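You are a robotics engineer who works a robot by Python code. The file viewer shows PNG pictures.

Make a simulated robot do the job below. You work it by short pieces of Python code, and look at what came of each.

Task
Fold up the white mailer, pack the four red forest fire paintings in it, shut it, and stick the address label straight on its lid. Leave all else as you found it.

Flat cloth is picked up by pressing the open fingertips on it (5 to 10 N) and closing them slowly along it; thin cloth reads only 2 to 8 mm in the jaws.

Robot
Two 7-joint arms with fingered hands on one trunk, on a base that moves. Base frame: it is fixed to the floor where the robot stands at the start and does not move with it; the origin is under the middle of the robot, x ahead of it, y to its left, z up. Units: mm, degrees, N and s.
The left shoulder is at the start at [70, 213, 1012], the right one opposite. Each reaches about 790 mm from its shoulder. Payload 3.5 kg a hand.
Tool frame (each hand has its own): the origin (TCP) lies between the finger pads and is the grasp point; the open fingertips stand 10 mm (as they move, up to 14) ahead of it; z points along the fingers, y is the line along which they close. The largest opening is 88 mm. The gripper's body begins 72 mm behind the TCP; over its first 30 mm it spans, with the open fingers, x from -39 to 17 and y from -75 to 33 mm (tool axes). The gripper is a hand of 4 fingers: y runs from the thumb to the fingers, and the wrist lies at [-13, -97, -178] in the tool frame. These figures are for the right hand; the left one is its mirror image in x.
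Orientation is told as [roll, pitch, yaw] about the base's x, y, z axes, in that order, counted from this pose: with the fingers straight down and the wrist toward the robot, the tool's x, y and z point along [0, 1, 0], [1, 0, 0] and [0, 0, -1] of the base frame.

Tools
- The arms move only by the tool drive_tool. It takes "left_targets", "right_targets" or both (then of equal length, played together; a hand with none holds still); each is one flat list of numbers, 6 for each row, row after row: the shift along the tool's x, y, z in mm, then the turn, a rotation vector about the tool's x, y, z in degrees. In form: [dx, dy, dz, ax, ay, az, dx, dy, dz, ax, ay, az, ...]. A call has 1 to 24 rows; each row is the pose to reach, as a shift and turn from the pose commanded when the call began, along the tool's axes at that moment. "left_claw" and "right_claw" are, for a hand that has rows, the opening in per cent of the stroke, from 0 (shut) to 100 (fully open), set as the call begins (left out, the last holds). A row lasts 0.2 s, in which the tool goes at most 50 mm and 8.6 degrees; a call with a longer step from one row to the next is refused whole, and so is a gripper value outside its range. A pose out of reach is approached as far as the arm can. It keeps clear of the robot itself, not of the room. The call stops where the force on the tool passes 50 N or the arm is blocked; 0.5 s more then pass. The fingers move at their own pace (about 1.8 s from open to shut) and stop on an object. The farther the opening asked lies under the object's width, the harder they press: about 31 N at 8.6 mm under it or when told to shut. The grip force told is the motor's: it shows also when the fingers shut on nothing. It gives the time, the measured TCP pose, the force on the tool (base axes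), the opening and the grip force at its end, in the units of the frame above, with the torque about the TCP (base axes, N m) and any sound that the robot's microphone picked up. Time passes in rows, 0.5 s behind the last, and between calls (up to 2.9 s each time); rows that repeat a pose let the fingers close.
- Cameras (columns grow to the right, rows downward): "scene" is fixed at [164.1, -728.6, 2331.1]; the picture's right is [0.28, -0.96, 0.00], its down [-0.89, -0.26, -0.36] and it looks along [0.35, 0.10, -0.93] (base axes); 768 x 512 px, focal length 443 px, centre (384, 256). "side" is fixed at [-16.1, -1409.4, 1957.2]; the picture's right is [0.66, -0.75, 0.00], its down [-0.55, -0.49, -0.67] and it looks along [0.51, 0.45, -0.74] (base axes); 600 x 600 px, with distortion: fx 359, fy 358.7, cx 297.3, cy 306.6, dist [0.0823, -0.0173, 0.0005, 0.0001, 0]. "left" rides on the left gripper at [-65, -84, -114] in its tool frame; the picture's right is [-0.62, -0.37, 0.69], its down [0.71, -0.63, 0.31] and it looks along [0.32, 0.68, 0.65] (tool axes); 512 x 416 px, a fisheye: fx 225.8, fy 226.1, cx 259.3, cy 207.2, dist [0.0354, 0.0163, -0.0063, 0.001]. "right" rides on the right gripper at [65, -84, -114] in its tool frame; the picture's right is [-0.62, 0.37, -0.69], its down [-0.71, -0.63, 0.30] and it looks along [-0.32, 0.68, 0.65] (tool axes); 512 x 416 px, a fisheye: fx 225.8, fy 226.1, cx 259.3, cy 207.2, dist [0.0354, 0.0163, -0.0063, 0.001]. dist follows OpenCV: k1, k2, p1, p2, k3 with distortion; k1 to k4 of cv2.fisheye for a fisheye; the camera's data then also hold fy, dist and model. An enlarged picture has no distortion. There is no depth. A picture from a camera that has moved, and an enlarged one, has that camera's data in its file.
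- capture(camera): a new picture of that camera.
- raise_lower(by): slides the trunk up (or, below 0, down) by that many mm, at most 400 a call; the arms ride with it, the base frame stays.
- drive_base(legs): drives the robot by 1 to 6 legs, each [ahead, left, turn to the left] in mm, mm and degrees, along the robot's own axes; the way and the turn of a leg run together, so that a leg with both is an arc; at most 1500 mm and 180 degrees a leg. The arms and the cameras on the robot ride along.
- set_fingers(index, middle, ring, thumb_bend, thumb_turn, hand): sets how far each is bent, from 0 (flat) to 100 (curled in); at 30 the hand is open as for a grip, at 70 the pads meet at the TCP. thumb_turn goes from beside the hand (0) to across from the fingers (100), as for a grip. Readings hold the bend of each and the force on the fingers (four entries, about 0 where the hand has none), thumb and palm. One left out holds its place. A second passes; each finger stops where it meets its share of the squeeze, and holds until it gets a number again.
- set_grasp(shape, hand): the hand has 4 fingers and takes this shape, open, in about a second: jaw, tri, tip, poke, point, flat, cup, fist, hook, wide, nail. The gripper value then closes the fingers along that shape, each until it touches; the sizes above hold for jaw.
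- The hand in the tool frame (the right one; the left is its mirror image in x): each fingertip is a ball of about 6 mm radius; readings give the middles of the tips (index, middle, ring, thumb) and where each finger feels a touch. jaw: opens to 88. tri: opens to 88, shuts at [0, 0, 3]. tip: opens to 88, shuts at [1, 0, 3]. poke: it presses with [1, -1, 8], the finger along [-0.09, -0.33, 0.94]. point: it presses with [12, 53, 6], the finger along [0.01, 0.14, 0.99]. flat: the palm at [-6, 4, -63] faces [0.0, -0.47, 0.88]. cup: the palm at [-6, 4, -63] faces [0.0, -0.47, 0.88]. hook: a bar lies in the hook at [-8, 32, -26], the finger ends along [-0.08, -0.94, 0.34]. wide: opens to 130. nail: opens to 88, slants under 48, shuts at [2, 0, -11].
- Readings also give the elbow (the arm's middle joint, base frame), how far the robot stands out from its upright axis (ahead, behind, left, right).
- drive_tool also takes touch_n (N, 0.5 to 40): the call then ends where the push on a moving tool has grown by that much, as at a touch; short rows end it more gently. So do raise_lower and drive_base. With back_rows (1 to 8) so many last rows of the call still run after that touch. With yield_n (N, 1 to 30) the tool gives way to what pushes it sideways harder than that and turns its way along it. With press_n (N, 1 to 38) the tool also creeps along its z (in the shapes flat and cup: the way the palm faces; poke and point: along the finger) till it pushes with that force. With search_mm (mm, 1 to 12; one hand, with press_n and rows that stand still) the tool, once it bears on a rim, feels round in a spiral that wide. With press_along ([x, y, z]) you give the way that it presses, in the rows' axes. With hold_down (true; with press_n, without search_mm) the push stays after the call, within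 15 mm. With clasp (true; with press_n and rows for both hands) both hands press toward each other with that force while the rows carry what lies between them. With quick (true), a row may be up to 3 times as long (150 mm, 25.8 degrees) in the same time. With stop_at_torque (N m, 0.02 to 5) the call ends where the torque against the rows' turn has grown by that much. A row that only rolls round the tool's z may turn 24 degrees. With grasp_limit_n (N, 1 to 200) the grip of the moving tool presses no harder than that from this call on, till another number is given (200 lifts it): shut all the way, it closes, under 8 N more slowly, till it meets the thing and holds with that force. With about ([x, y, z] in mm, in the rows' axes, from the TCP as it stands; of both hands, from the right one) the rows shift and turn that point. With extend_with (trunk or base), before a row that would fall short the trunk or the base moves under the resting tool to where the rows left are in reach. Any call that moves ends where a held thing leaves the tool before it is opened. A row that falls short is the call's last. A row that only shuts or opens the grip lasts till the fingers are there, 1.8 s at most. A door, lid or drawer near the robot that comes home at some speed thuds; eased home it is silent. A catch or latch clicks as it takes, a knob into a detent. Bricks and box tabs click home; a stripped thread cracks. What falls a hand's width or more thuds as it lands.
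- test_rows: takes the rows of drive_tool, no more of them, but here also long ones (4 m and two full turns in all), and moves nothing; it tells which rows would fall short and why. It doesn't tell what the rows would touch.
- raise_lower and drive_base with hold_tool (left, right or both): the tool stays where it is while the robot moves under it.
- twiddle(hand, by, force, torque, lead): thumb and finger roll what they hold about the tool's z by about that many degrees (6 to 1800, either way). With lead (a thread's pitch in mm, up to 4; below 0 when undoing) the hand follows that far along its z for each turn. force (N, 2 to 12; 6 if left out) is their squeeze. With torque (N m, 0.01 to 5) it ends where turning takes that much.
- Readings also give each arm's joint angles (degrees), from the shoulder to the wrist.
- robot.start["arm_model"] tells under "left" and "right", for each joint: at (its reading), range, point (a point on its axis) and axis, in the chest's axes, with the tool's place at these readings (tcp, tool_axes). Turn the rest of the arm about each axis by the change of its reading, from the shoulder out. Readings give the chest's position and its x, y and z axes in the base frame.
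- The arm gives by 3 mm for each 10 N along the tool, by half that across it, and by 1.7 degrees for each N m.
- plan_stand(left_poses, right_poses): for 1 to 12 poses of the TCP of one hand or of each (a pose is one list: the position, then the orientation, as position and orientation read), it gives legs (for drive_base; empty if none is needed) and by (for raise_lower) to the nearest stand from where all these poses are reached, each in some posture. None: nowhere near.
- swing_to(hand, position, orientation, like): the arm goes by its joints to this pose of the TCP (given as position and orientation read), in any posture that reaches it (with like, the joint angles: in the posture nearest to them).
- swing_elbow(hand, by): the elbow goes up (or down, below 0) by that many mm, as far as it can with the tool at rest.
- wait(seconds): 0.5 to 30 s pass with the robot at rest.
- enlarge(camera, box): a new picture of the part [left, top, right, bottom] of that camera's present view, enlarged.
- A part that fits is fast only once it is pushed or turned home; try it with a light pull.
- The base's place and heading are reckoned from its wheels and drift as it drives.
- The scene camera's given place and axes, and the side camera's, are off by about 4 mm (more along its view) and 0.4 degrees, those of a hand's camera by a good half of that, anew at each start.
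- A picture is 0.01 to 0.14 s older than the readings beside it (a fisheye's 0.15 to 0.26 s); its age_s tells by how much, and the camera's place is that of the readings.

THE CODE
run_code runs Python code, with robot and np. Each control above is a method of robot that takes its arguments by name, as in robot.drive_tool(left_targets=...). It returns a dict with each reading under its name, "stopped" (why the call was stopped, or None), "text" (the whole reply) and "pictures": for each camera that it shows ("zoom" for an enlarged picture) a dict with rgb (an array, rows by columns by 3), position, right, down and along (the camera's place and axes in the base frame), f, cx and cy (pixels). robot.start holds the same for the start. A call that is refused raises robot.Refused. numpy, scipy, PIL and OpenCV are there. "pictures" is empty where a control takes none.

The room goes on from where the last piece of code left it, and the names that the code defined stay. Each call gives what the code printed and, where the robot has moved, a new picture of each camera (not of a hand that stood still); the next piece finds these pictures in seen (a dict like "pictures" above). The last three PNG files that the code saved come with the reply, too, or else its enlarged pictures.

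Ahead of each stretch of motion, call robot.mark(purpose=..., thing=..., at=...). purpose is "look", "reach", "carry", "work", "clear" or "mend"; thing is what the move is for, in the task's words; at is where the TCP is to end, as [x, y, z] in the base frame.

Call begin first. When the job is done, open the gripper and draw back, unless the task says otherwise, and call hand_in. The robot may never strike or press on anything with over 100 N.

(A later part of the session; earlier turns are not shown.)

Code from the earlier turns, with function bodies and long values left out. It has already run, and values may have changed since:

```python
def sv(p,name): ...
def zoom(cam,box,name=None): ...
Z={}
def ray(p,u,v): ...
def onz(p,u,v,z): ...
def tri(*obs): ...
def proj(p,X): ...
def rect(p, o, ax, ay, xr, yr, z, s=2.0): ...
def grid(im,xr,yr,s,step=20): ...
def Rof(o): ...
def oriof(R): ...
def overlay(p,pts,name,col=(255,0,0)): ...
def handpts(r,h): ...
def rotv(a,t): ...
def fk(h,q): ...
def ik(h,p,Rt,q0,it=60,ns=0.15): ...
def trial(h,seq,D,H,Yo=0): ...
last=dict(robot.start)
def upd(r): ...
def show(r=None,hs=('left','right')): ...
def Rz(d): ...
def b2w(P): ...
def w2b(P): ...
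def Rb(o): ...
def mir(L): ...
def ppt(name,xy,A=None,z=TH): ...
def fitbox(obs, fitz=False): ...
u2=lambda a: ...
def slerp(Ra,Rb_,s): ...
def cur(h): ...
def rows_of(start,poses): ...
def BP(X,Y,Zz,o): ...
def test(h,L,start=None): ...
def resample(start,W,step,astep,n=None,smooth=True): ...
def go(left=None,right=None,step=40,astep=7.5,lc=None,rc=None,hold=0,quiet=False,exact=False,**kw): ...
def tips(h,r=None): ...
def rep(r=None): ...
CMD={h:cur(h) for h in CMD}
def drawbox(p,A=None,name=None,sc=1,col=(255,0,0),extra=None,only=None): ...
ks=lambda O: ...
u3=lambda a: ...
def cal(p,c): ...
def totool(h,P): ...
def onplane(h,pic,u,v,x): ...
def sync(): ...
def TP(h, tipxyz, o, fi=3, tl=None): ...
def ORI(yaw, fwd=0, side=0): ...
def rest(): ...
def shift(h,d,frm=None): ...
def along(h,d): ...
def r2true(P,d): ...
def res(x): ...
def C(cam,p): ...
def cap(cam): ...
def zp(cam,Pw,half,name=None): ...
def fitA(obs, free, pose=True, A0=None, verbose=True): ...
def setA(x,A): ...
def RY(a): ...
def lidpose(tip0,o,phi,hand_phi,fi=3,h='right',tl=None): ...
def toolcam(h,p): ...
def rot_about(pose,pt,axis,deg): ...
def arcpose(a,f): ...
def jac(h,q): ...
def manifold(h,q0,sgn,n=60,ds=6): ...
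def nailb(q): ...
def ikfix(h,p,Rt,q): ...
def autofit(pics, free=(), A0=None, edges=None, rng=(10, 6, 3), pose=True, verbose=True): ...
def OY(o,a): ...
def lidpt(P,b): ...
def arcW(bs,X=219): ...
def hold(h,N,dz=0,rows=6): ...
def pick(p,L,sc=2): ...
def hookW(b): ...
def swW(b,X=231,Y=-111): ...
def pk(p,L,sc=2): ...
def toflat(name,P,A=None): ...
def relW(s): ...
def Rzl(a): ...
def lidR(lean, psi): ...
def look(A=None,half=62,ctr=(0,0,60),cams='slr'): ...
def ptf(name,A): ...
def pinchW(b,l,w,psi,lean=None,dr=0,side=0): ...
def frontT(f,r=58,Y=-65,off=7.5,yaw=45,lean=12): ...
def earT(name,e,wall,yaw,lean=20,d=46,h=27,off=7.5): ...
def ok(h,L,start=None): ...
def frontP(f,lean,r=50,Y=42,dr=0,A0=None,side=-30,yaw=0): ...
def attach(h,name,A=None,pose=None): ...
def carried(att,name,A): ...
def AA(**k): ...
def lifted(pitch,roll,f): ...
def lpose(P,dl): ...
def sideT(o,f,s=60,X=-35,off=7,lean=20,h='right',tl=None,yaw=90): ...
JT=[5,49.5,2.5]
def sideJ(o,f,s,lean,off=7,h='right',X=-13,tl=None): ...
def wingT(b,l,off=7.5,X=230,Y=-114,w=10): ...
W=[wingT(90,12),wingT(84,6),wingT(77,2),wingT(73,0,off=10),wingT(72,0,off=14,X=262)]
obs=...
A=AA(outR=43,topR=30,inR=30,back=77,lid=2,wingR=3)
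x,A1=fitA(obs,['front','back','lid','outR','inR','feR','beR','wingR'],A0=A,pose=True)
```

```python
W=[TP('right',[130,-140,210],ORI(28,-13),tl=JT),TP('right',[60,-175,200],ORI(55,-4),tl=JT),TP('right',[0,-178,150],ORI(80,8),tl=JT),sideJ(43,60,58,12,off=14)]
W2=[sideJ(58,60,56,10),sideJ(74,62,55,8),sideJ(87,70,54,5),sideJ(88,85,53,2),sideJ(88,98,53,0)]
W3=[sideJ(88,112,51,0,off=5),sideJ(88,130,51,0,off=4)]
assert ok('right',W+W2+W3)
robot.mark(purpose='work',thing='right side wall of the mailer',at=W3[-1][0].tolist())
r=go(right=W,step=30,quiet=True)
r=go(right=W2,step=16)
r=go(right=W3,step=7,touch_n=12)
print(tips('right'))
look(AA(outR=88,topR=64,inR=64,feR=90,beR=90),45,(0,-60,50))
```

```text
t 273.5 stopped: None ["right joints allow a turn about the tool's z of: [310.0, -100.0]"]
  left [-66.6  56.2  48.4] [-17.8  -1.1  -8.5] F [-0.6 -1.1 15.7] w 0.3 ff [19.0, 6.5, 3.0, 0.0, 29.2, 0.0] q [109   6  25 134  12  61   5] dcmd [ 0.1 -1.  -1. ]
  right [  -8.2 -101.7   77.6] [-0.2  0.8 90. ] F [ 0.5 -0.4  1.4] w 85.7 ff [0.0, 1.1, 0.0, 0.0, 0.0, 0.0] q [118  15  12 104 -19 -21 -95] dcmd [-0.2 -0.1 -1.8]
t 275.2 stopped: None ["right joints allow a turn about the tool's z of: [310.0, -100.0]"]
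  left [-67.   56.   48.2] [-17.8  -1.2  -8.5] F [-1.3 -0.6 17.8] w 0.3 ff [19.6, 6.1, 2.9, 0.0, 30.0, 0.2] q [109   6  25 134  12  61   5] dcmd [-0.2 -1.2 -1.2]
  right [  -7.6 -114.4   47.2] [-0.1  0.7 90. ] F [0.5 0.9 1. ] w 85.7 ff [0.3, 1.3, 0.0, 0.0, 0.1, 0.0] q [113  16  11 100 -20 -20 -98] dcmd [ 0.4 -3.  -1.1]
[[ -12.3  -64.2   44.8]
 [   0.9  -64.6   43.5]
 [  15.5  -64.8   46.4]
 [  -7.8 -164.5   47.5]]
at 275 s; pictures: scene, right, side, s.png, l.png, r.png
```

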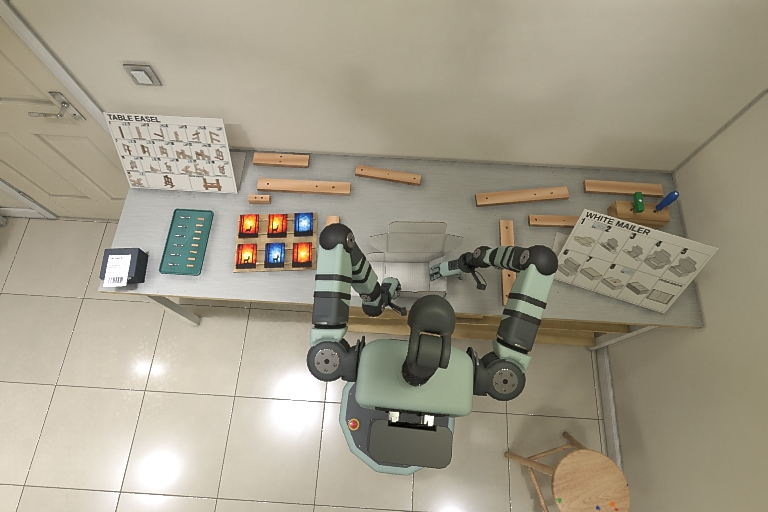

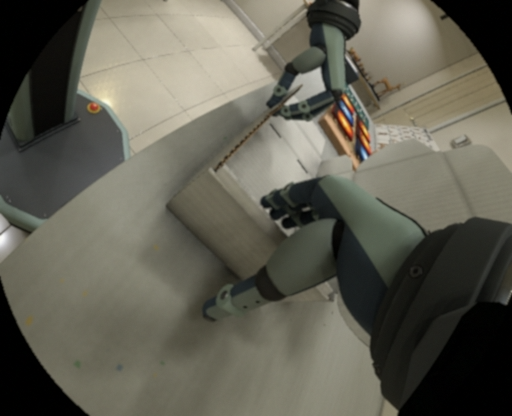

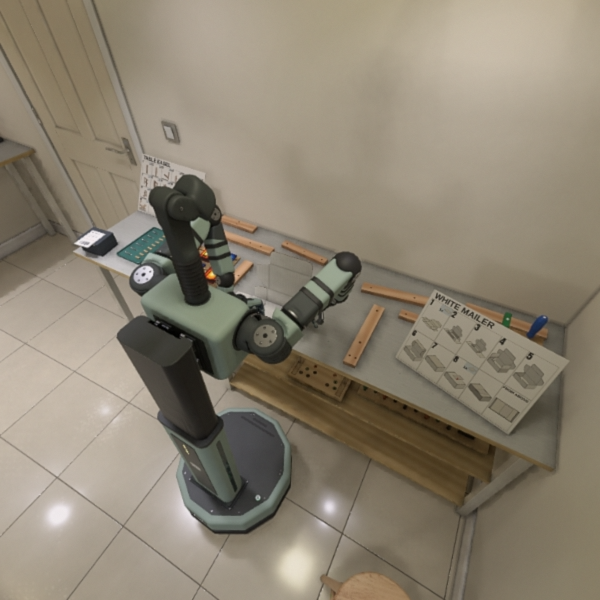

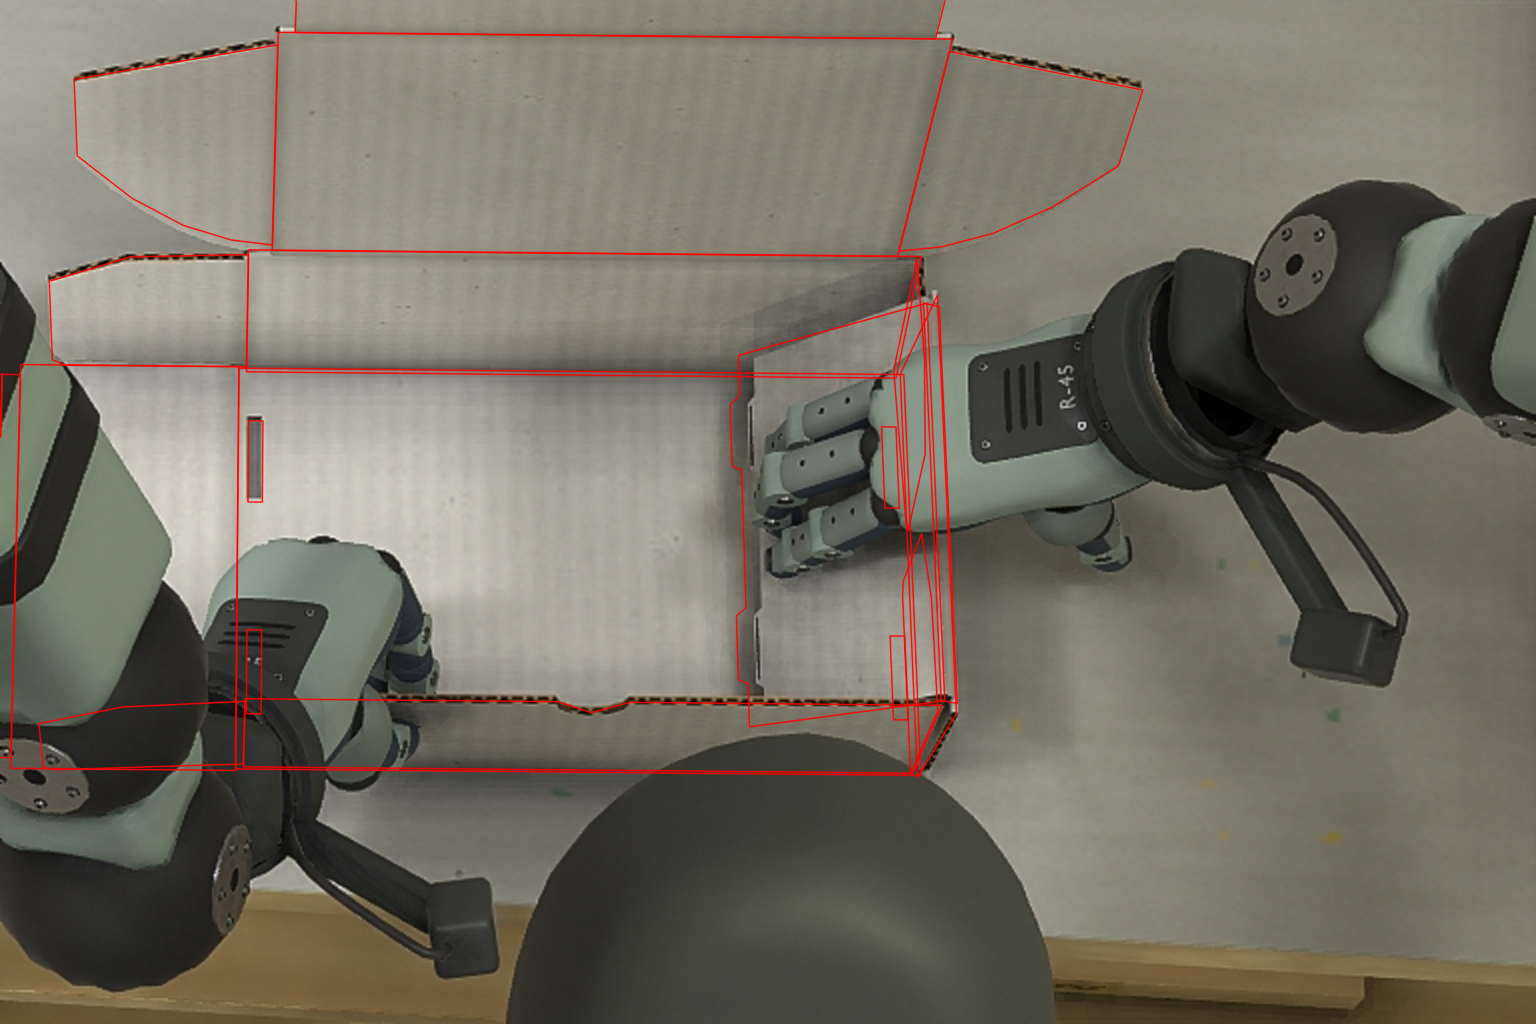

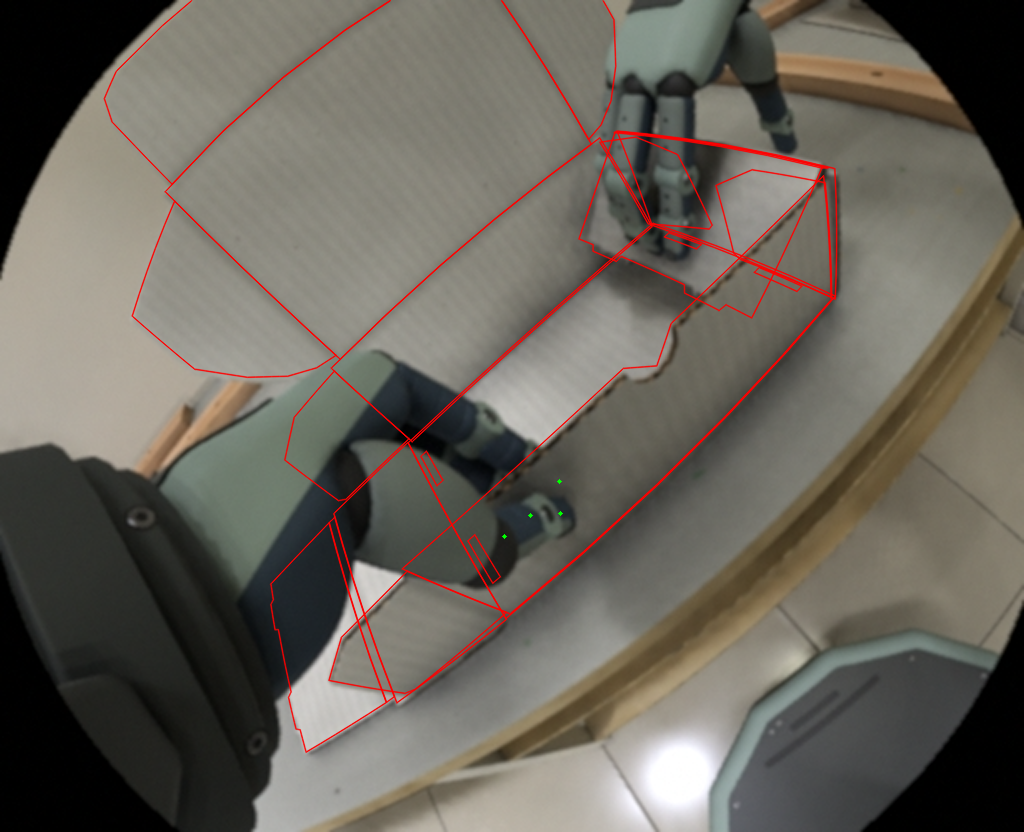

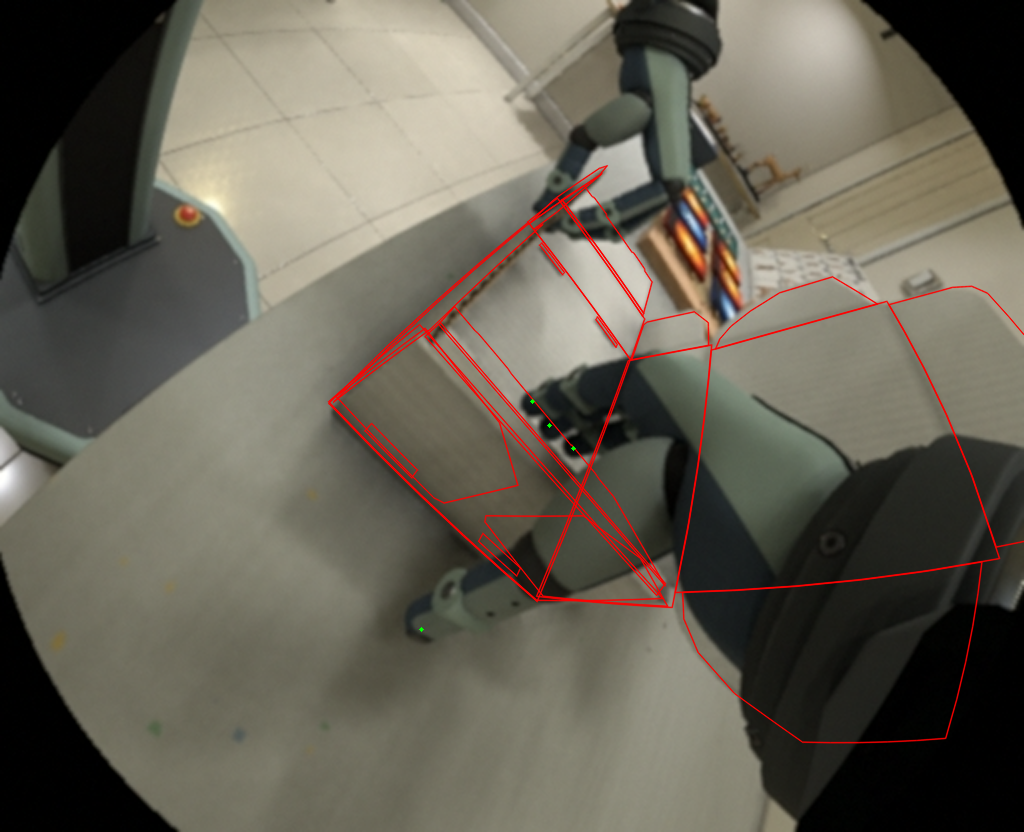

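```python
W=[BP(-8,y,z,ORI(90)) for y,z in [(-110,44),(-108.5,40),(-107,36.5),(-106,34),(-105,32.5),(-104.5,32),(-104.5,32),(-104.5,32),(-104.5,32),(-104.5,32)]]
assert ok('right',W)
r=go(right=W,exact=True,rc=0)
print(tips('right'),last['right_fingertips'])
look(AA(outR=90,topR=90,inR=90,feR=90,beR=90),45,(0,-60,50))
```

```text
t 277.6 stopped: None ["right joints allow a turn about the tool's z of: [310.0, -100.0]"]
  left [-66.9  56.   48.2] [-17.8  -1.1  -8.5] F [-1.7 -0.8 17.6] w 0.3 ff [19.6, 5.6, 2.8, 0.1, 30.3, 0.1] q [109   6  25 134  12  61   5] dcmd [-0.2 -1.2 -1.2]
  right [  -8.7 -106.7   29.1] [-0.2  0.8 90. ] F [0.1 1.5 1.6] w 53.9 ff [0.8, 0.0, 0.4, 0.0, 0.1, 0.1] q [110  14  12  98 -20 -19 -98] dcmd [-0.7 -2.2 -2.9]
[[ -13.3  -59.1   25.8]
 [  -0.2  -56.8   25.4]
 [  14.4  -62.6   28.7]
 [  -8.9 -123.2   26.1]] [[4.7, 47.6, 2.6], [-8.4, 49.9, 3.1], [-23.0, 44.1, -0.1], [0.2, -16.5, 3.3]]
at 278 s; pictures: scene, right, side, s.png, l.png, r.png
```

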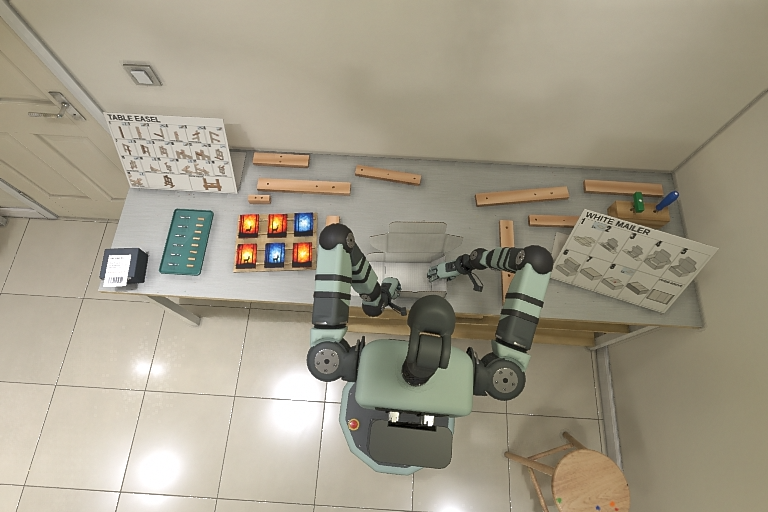

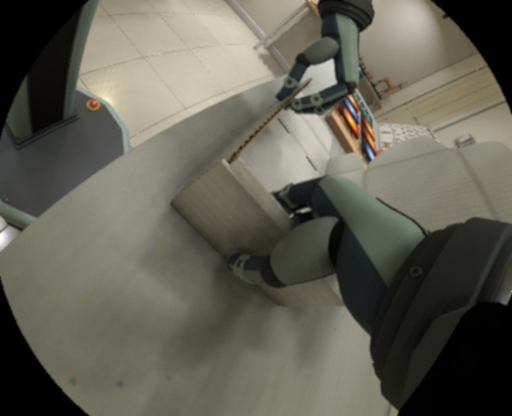

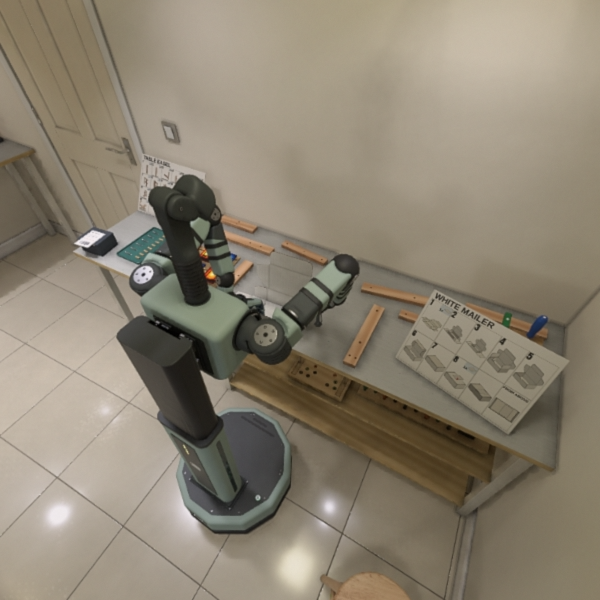

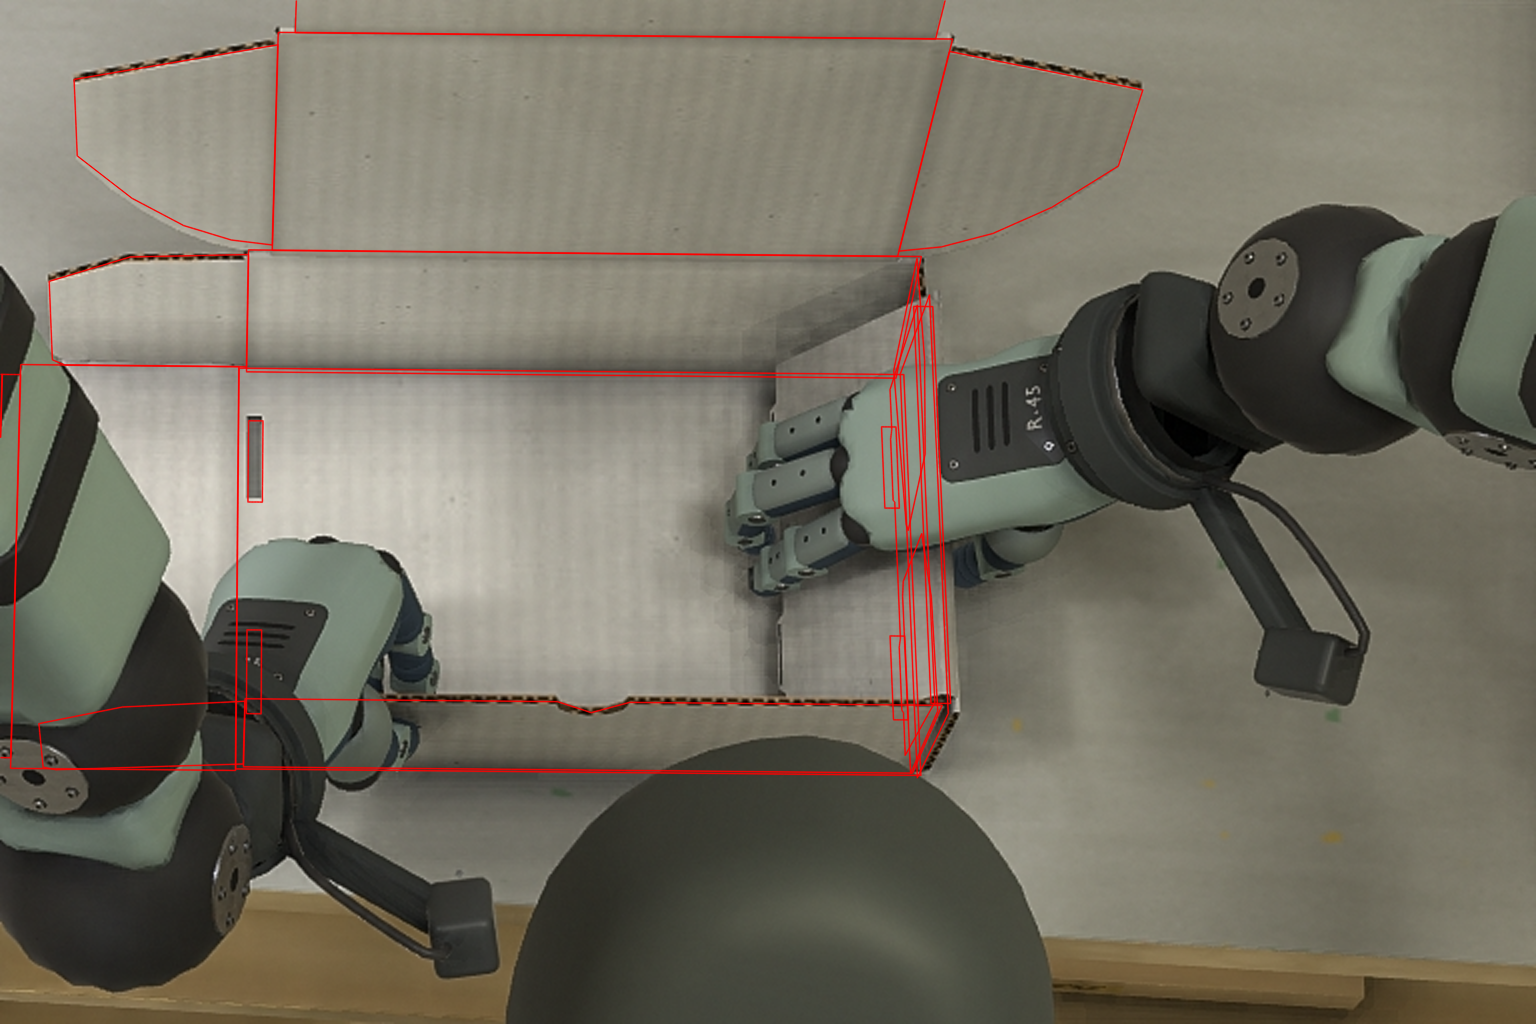

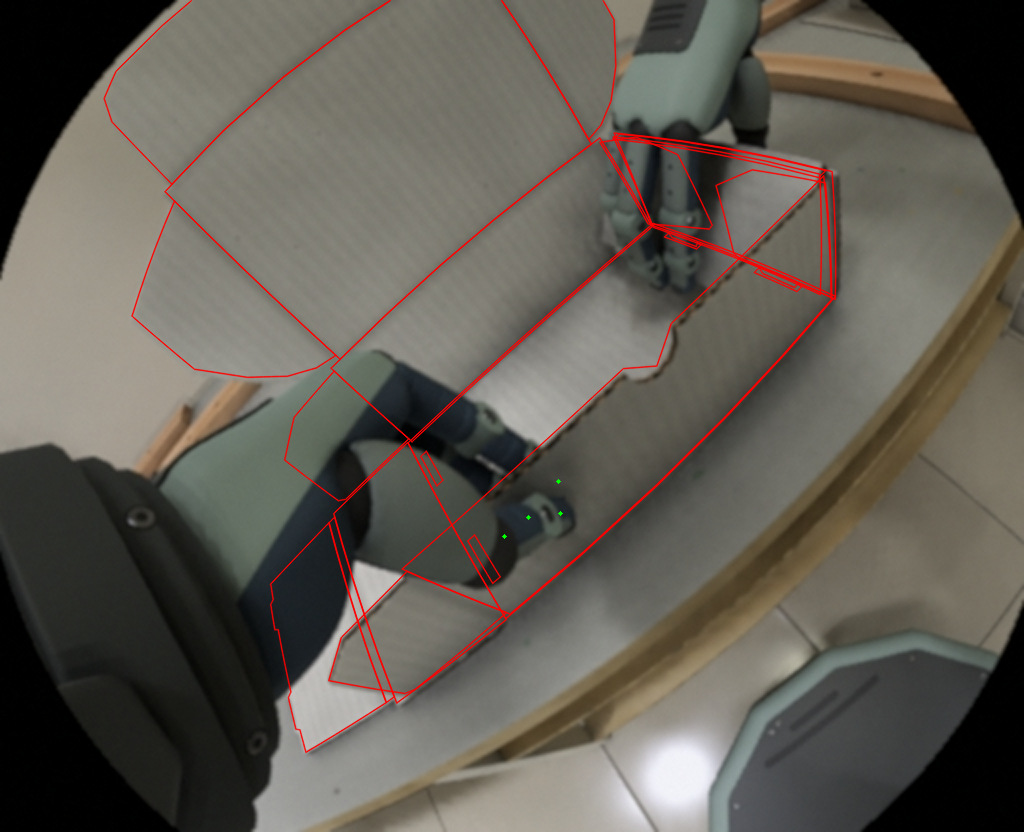

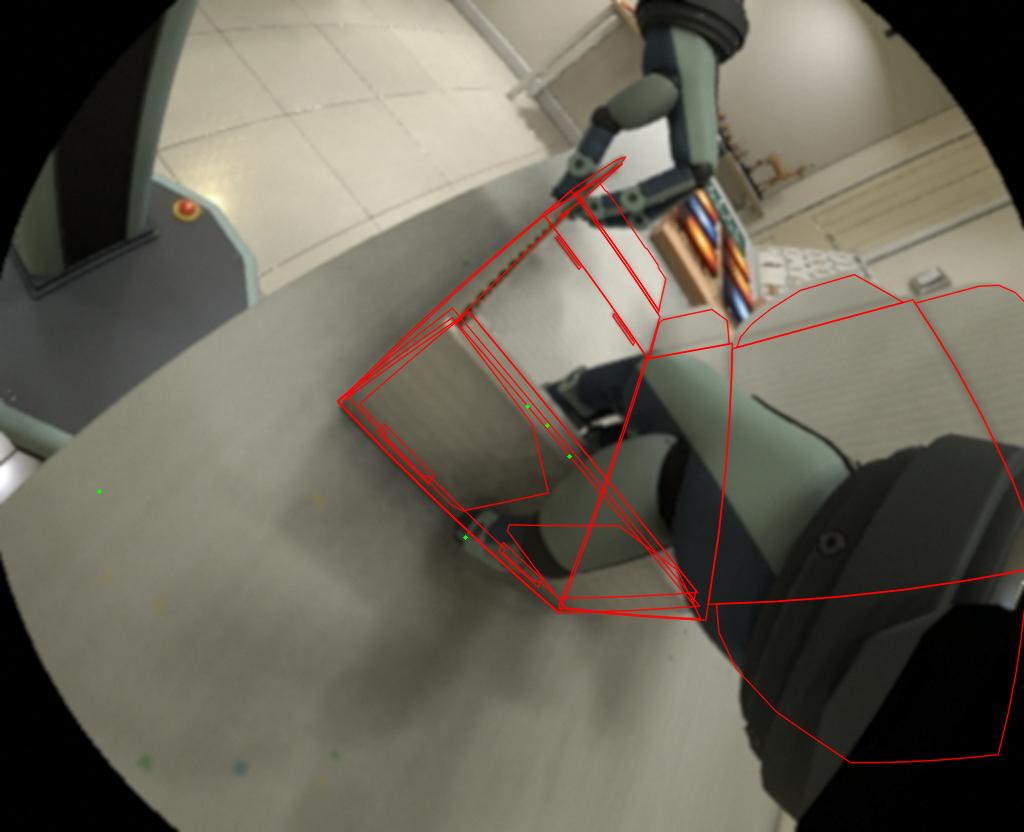

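```python
import inspect
A=AA(outR=87,topR=72,inR=71)
look(A,half=40,ctr=(0,-40,40))
print(tips('right'))
```

```text
[[ -13.3  -59.1   25.8]
 [  -0.2  -56.8   25.4]
 [  14.4  -62.6   28.7]
 [  -8.9 -123.2   26.1]]
at 278 s; pictures: s.png, l.png, r.png
```

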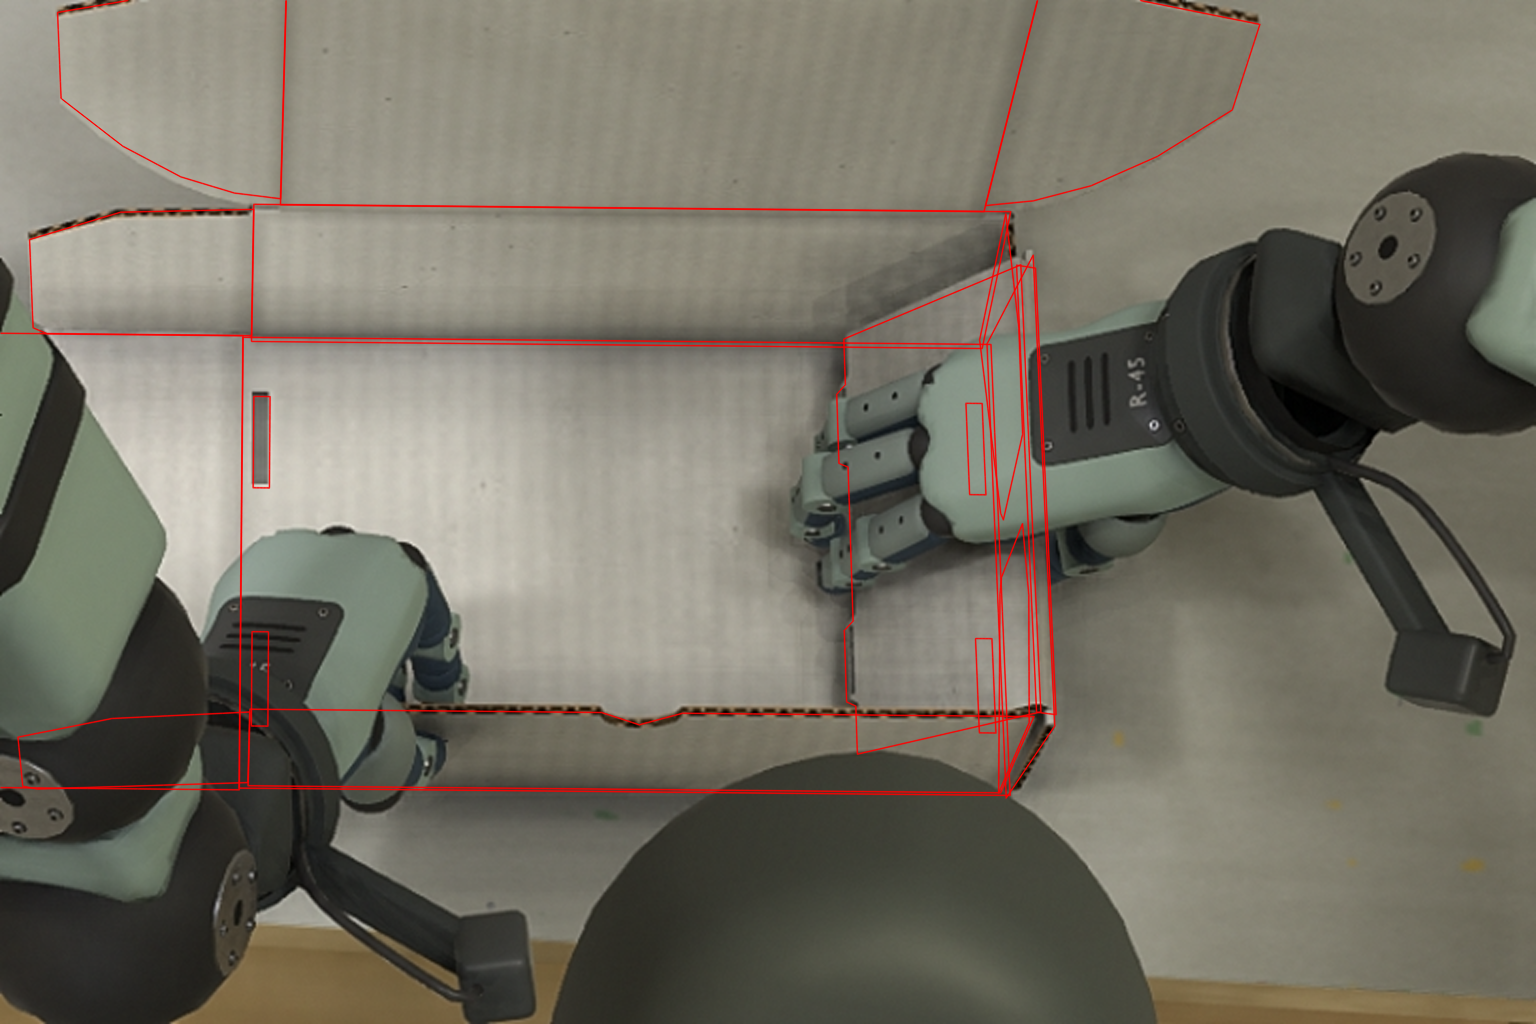

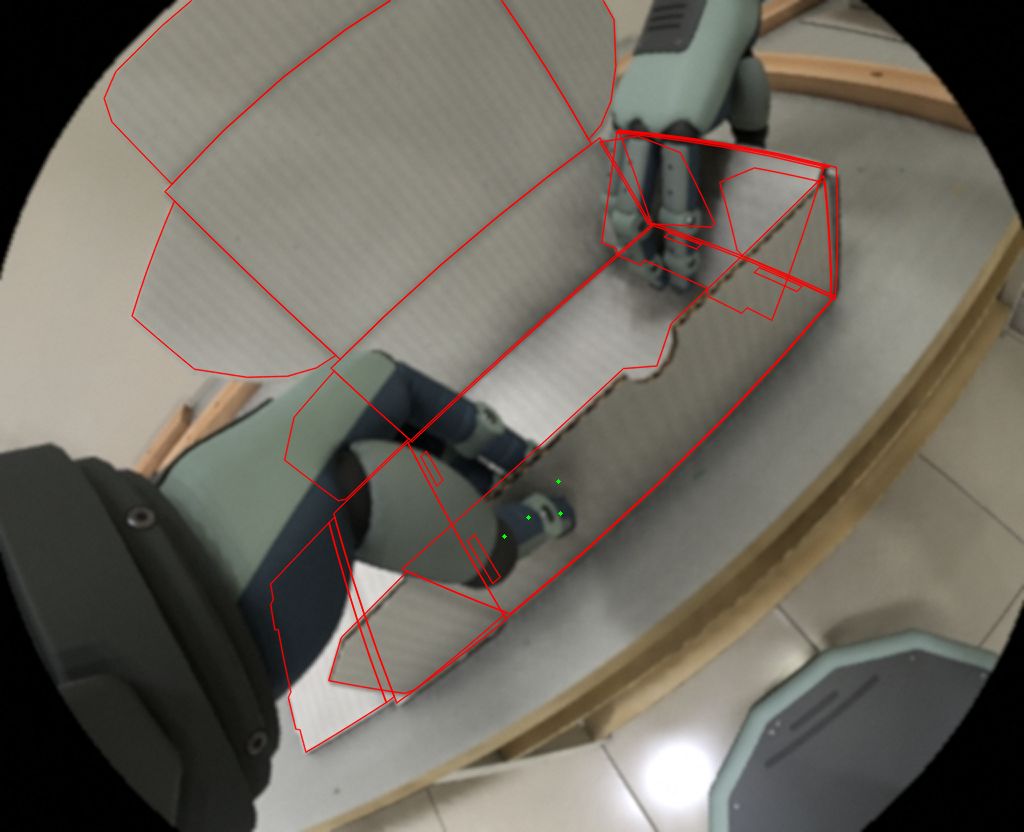

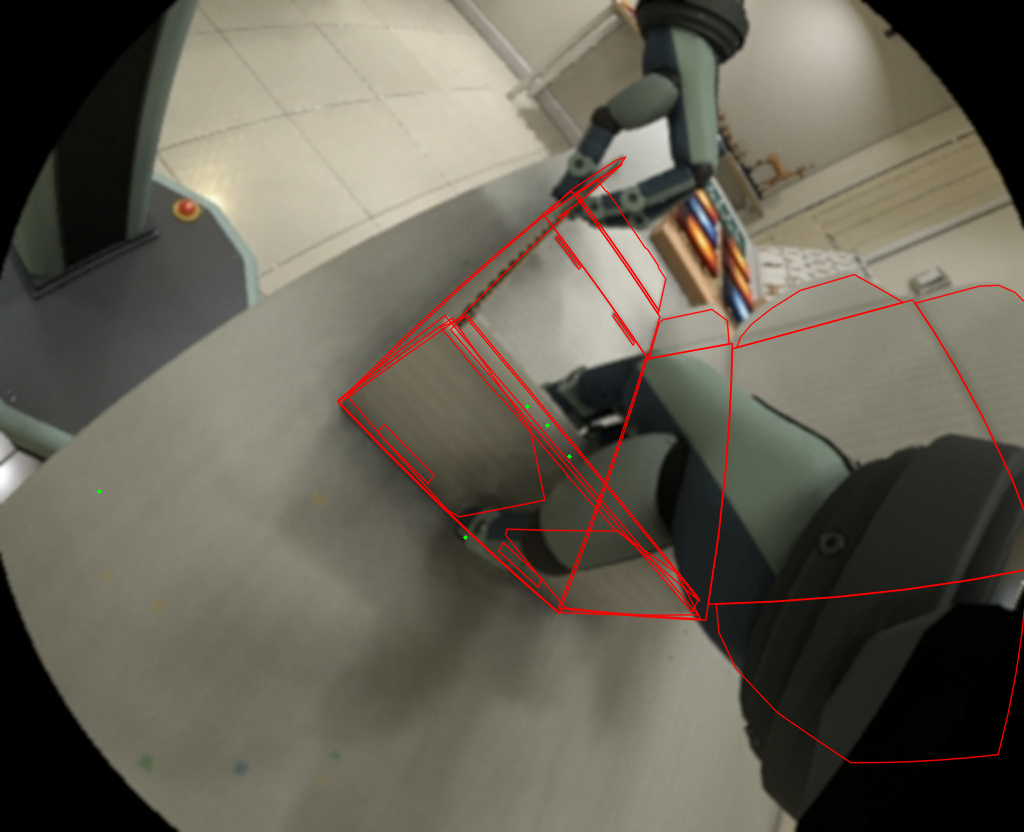

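```python
robot.mark(purpose='work',thing='right side wall of the white mailer',at=CMD['right'][0].tolist())
r=go(right=[shift('right',[0,1,0])]*6,exact=True,rc=0)
print(tips('right'));print(last['right_bend'],last['right_gripper_force'],last['right_touch'])
look(AA(outR=90,topR=90,inR=90),half=40,ctr=(0,-40,40))
```

```text
t 279.7 stopped: None ["right joints allow a turn about the tool's z of: [310.0, -100.0]"]
  left [-66.6  55.9  48.3] [-17.7  -1.1  -8.4] F [-1.1 -0.2 14.6] w 0.3 ff [20.1, 6.9, 1.9, 0.1, 30.4, 0.1] q [109   6  25 134  12  61   5] dcmd [ 0.1 -1.3 -1.1]
  right [  -7.8 -108.7   27. ] [-0.2  0.8 90. ] F [ 0.2 -5.9  0. ] w 42.5 ff [12.8, 3.9, 1.1, 0.0, 25.6, 0.1] q [109  14  12  98 -20 -19 -98] dcmd [ 0.2 -5.2 -5. ]
[[ -11.5  -67.8   22.4]
 [   1.7  -66.4   22.9]
 [  15.2  -68.5   26.8]
 [  -8.6 -112.9   25.1]]
[37.0, 37.0, 39.0, 67.0, 100.0] 31.2 [[4.3, 37.5, 5.8], [-8.5, 38.8, 6.0], [-22.7, 36.4, 3.3], [1.1, -1.5, 0.8]]
at 280 s; pictures: scene, right, side, s.png, l.png, r.png
```

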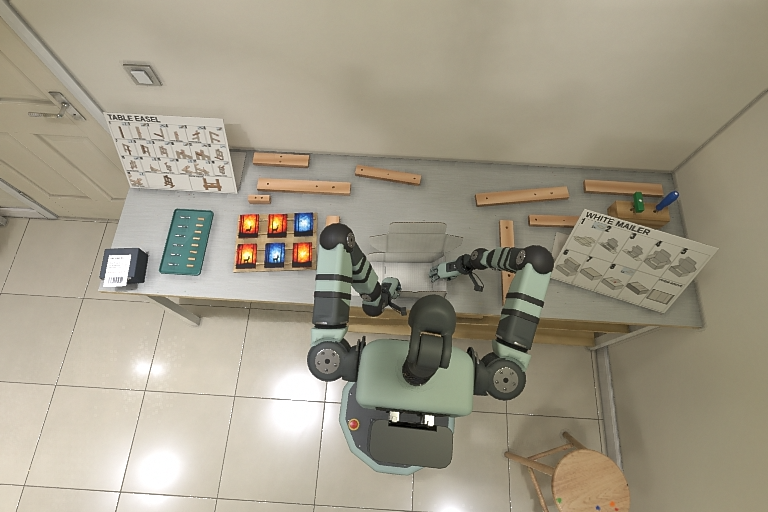

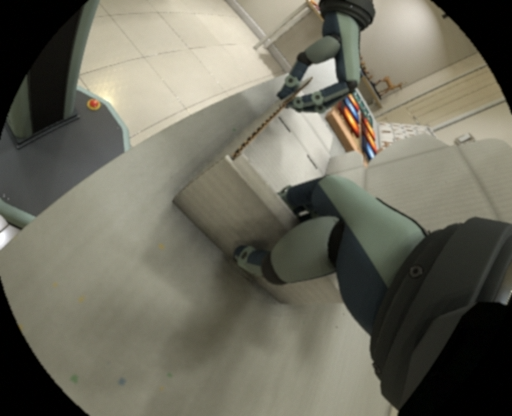

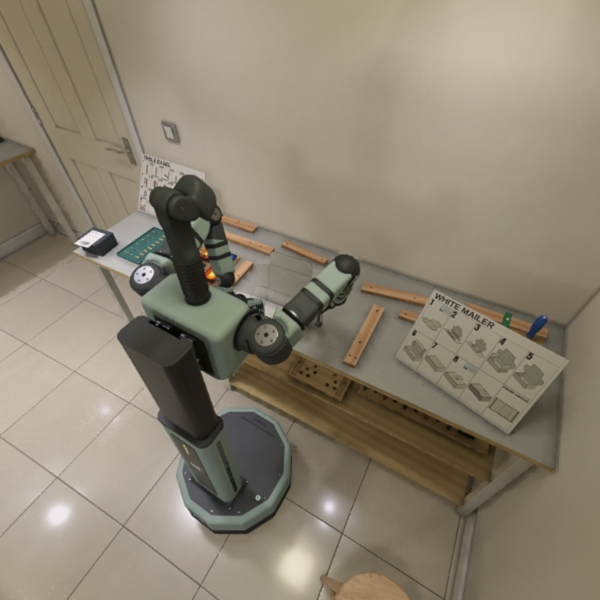

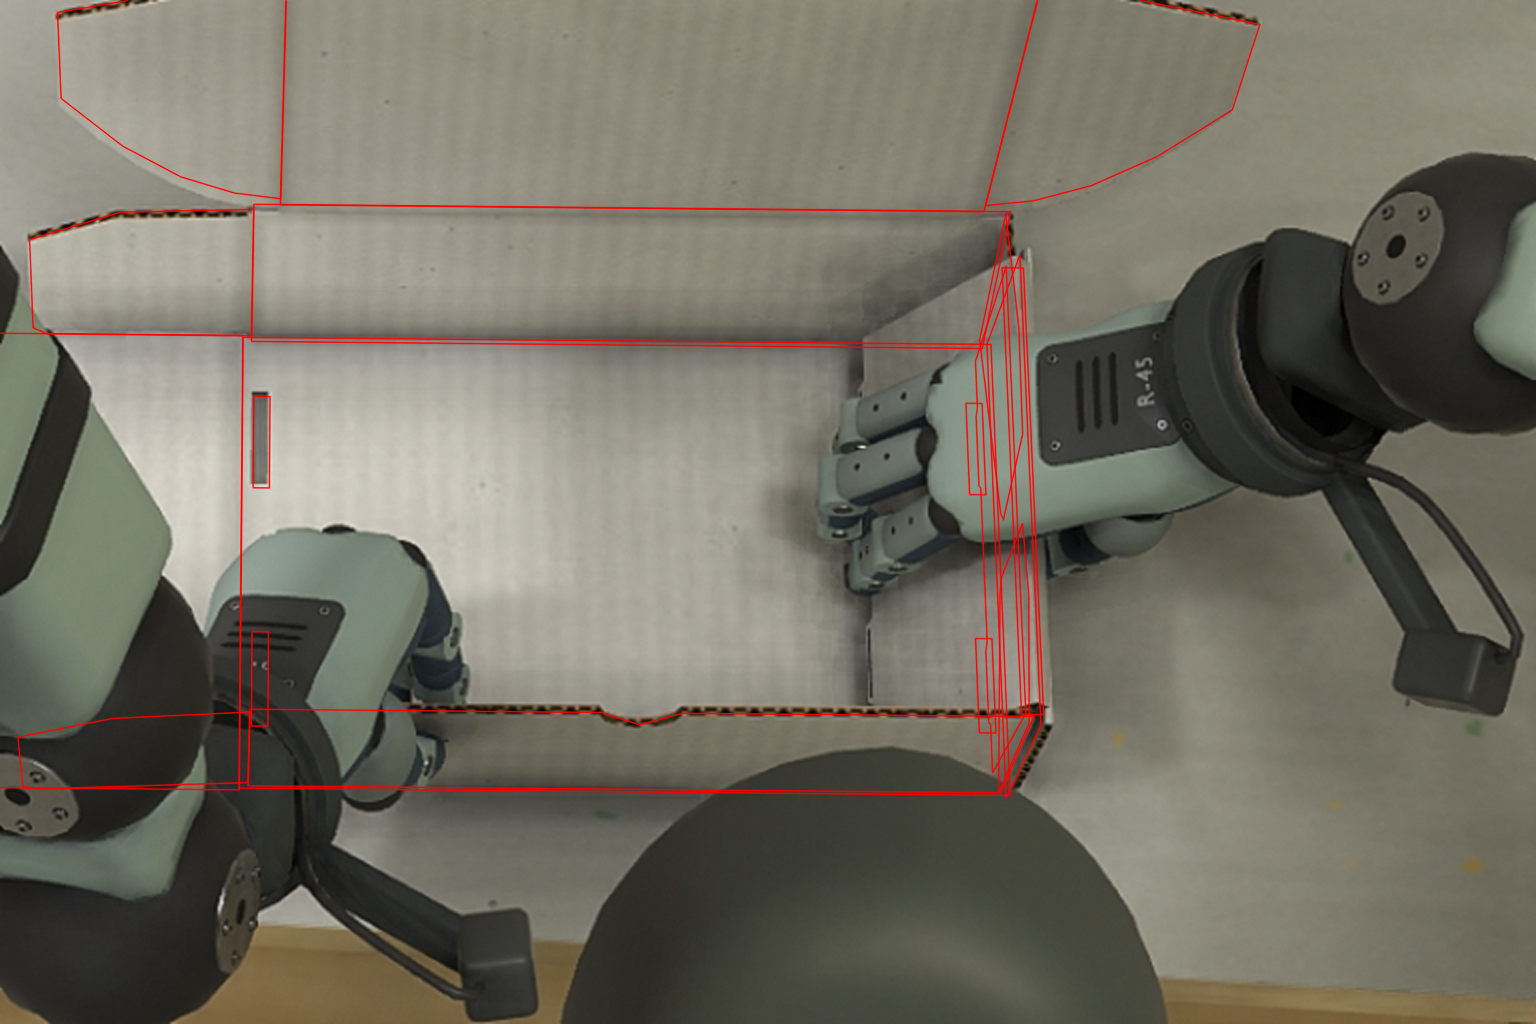

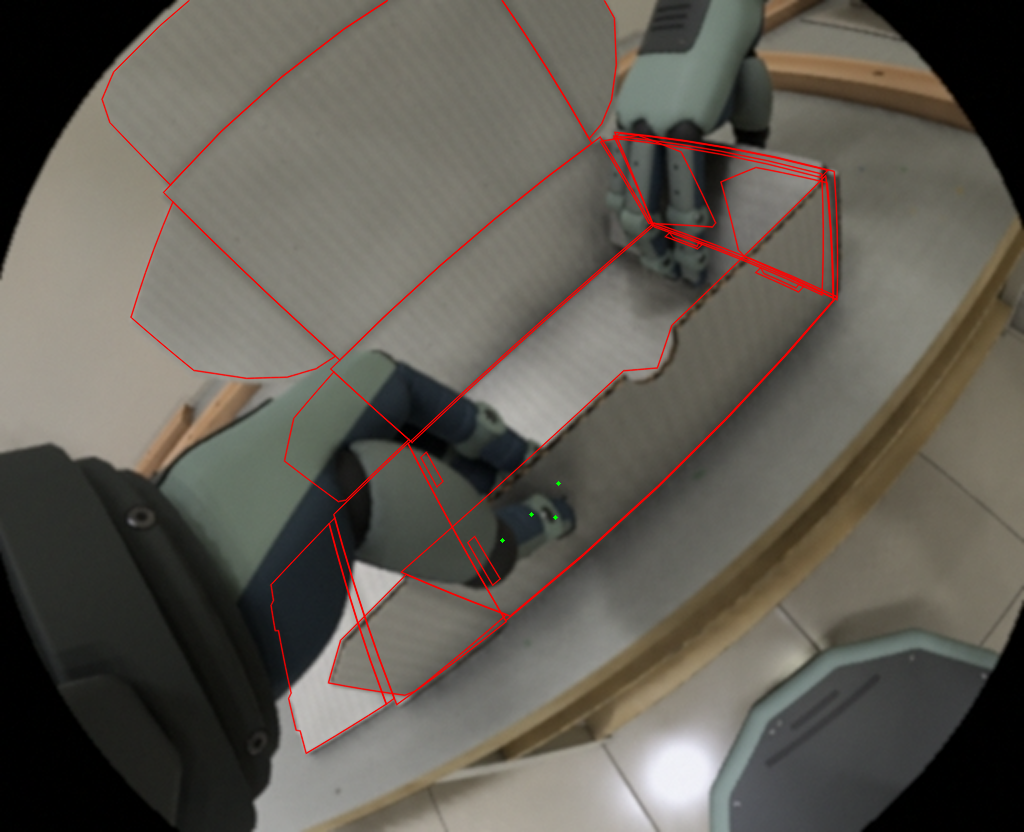

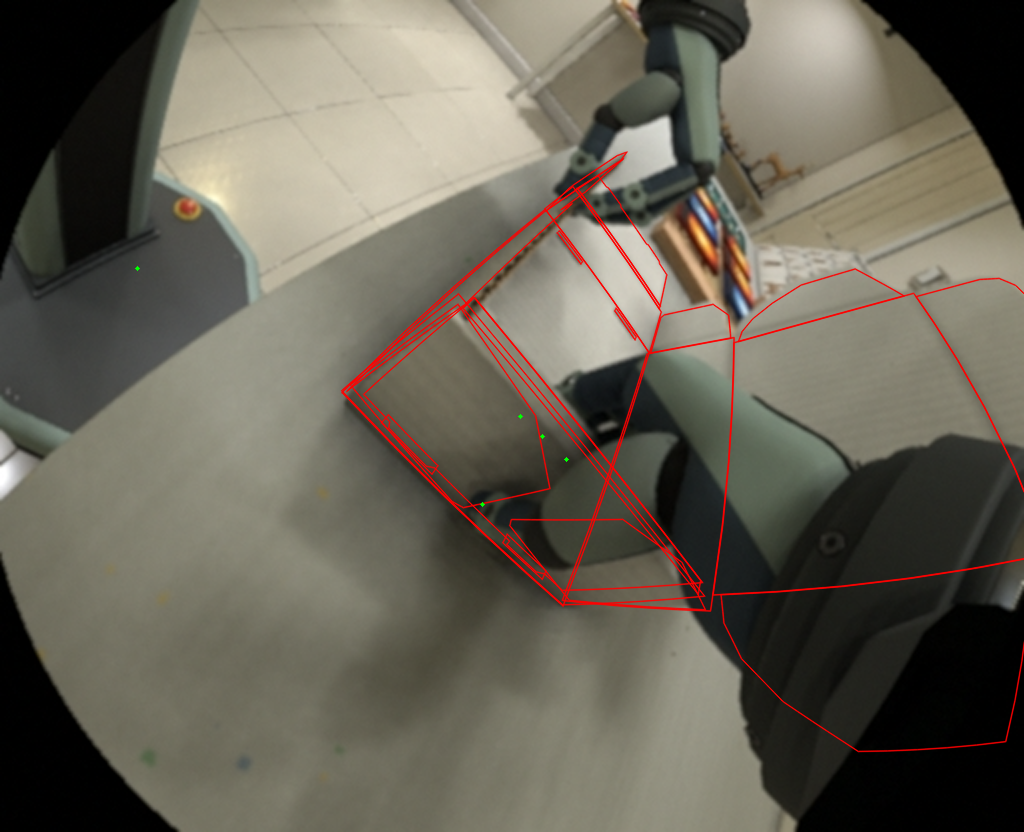

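```python
p1=zp('scene',b2w([40,-100,65]),14,'a.png')
p2=zoom('right',[200,125,280,205],'b.png')
p3=zoom('left',[280,45,380,145],'c.png')
```

```text
at 280 s; pictures: a.png, b.png, c.png
```

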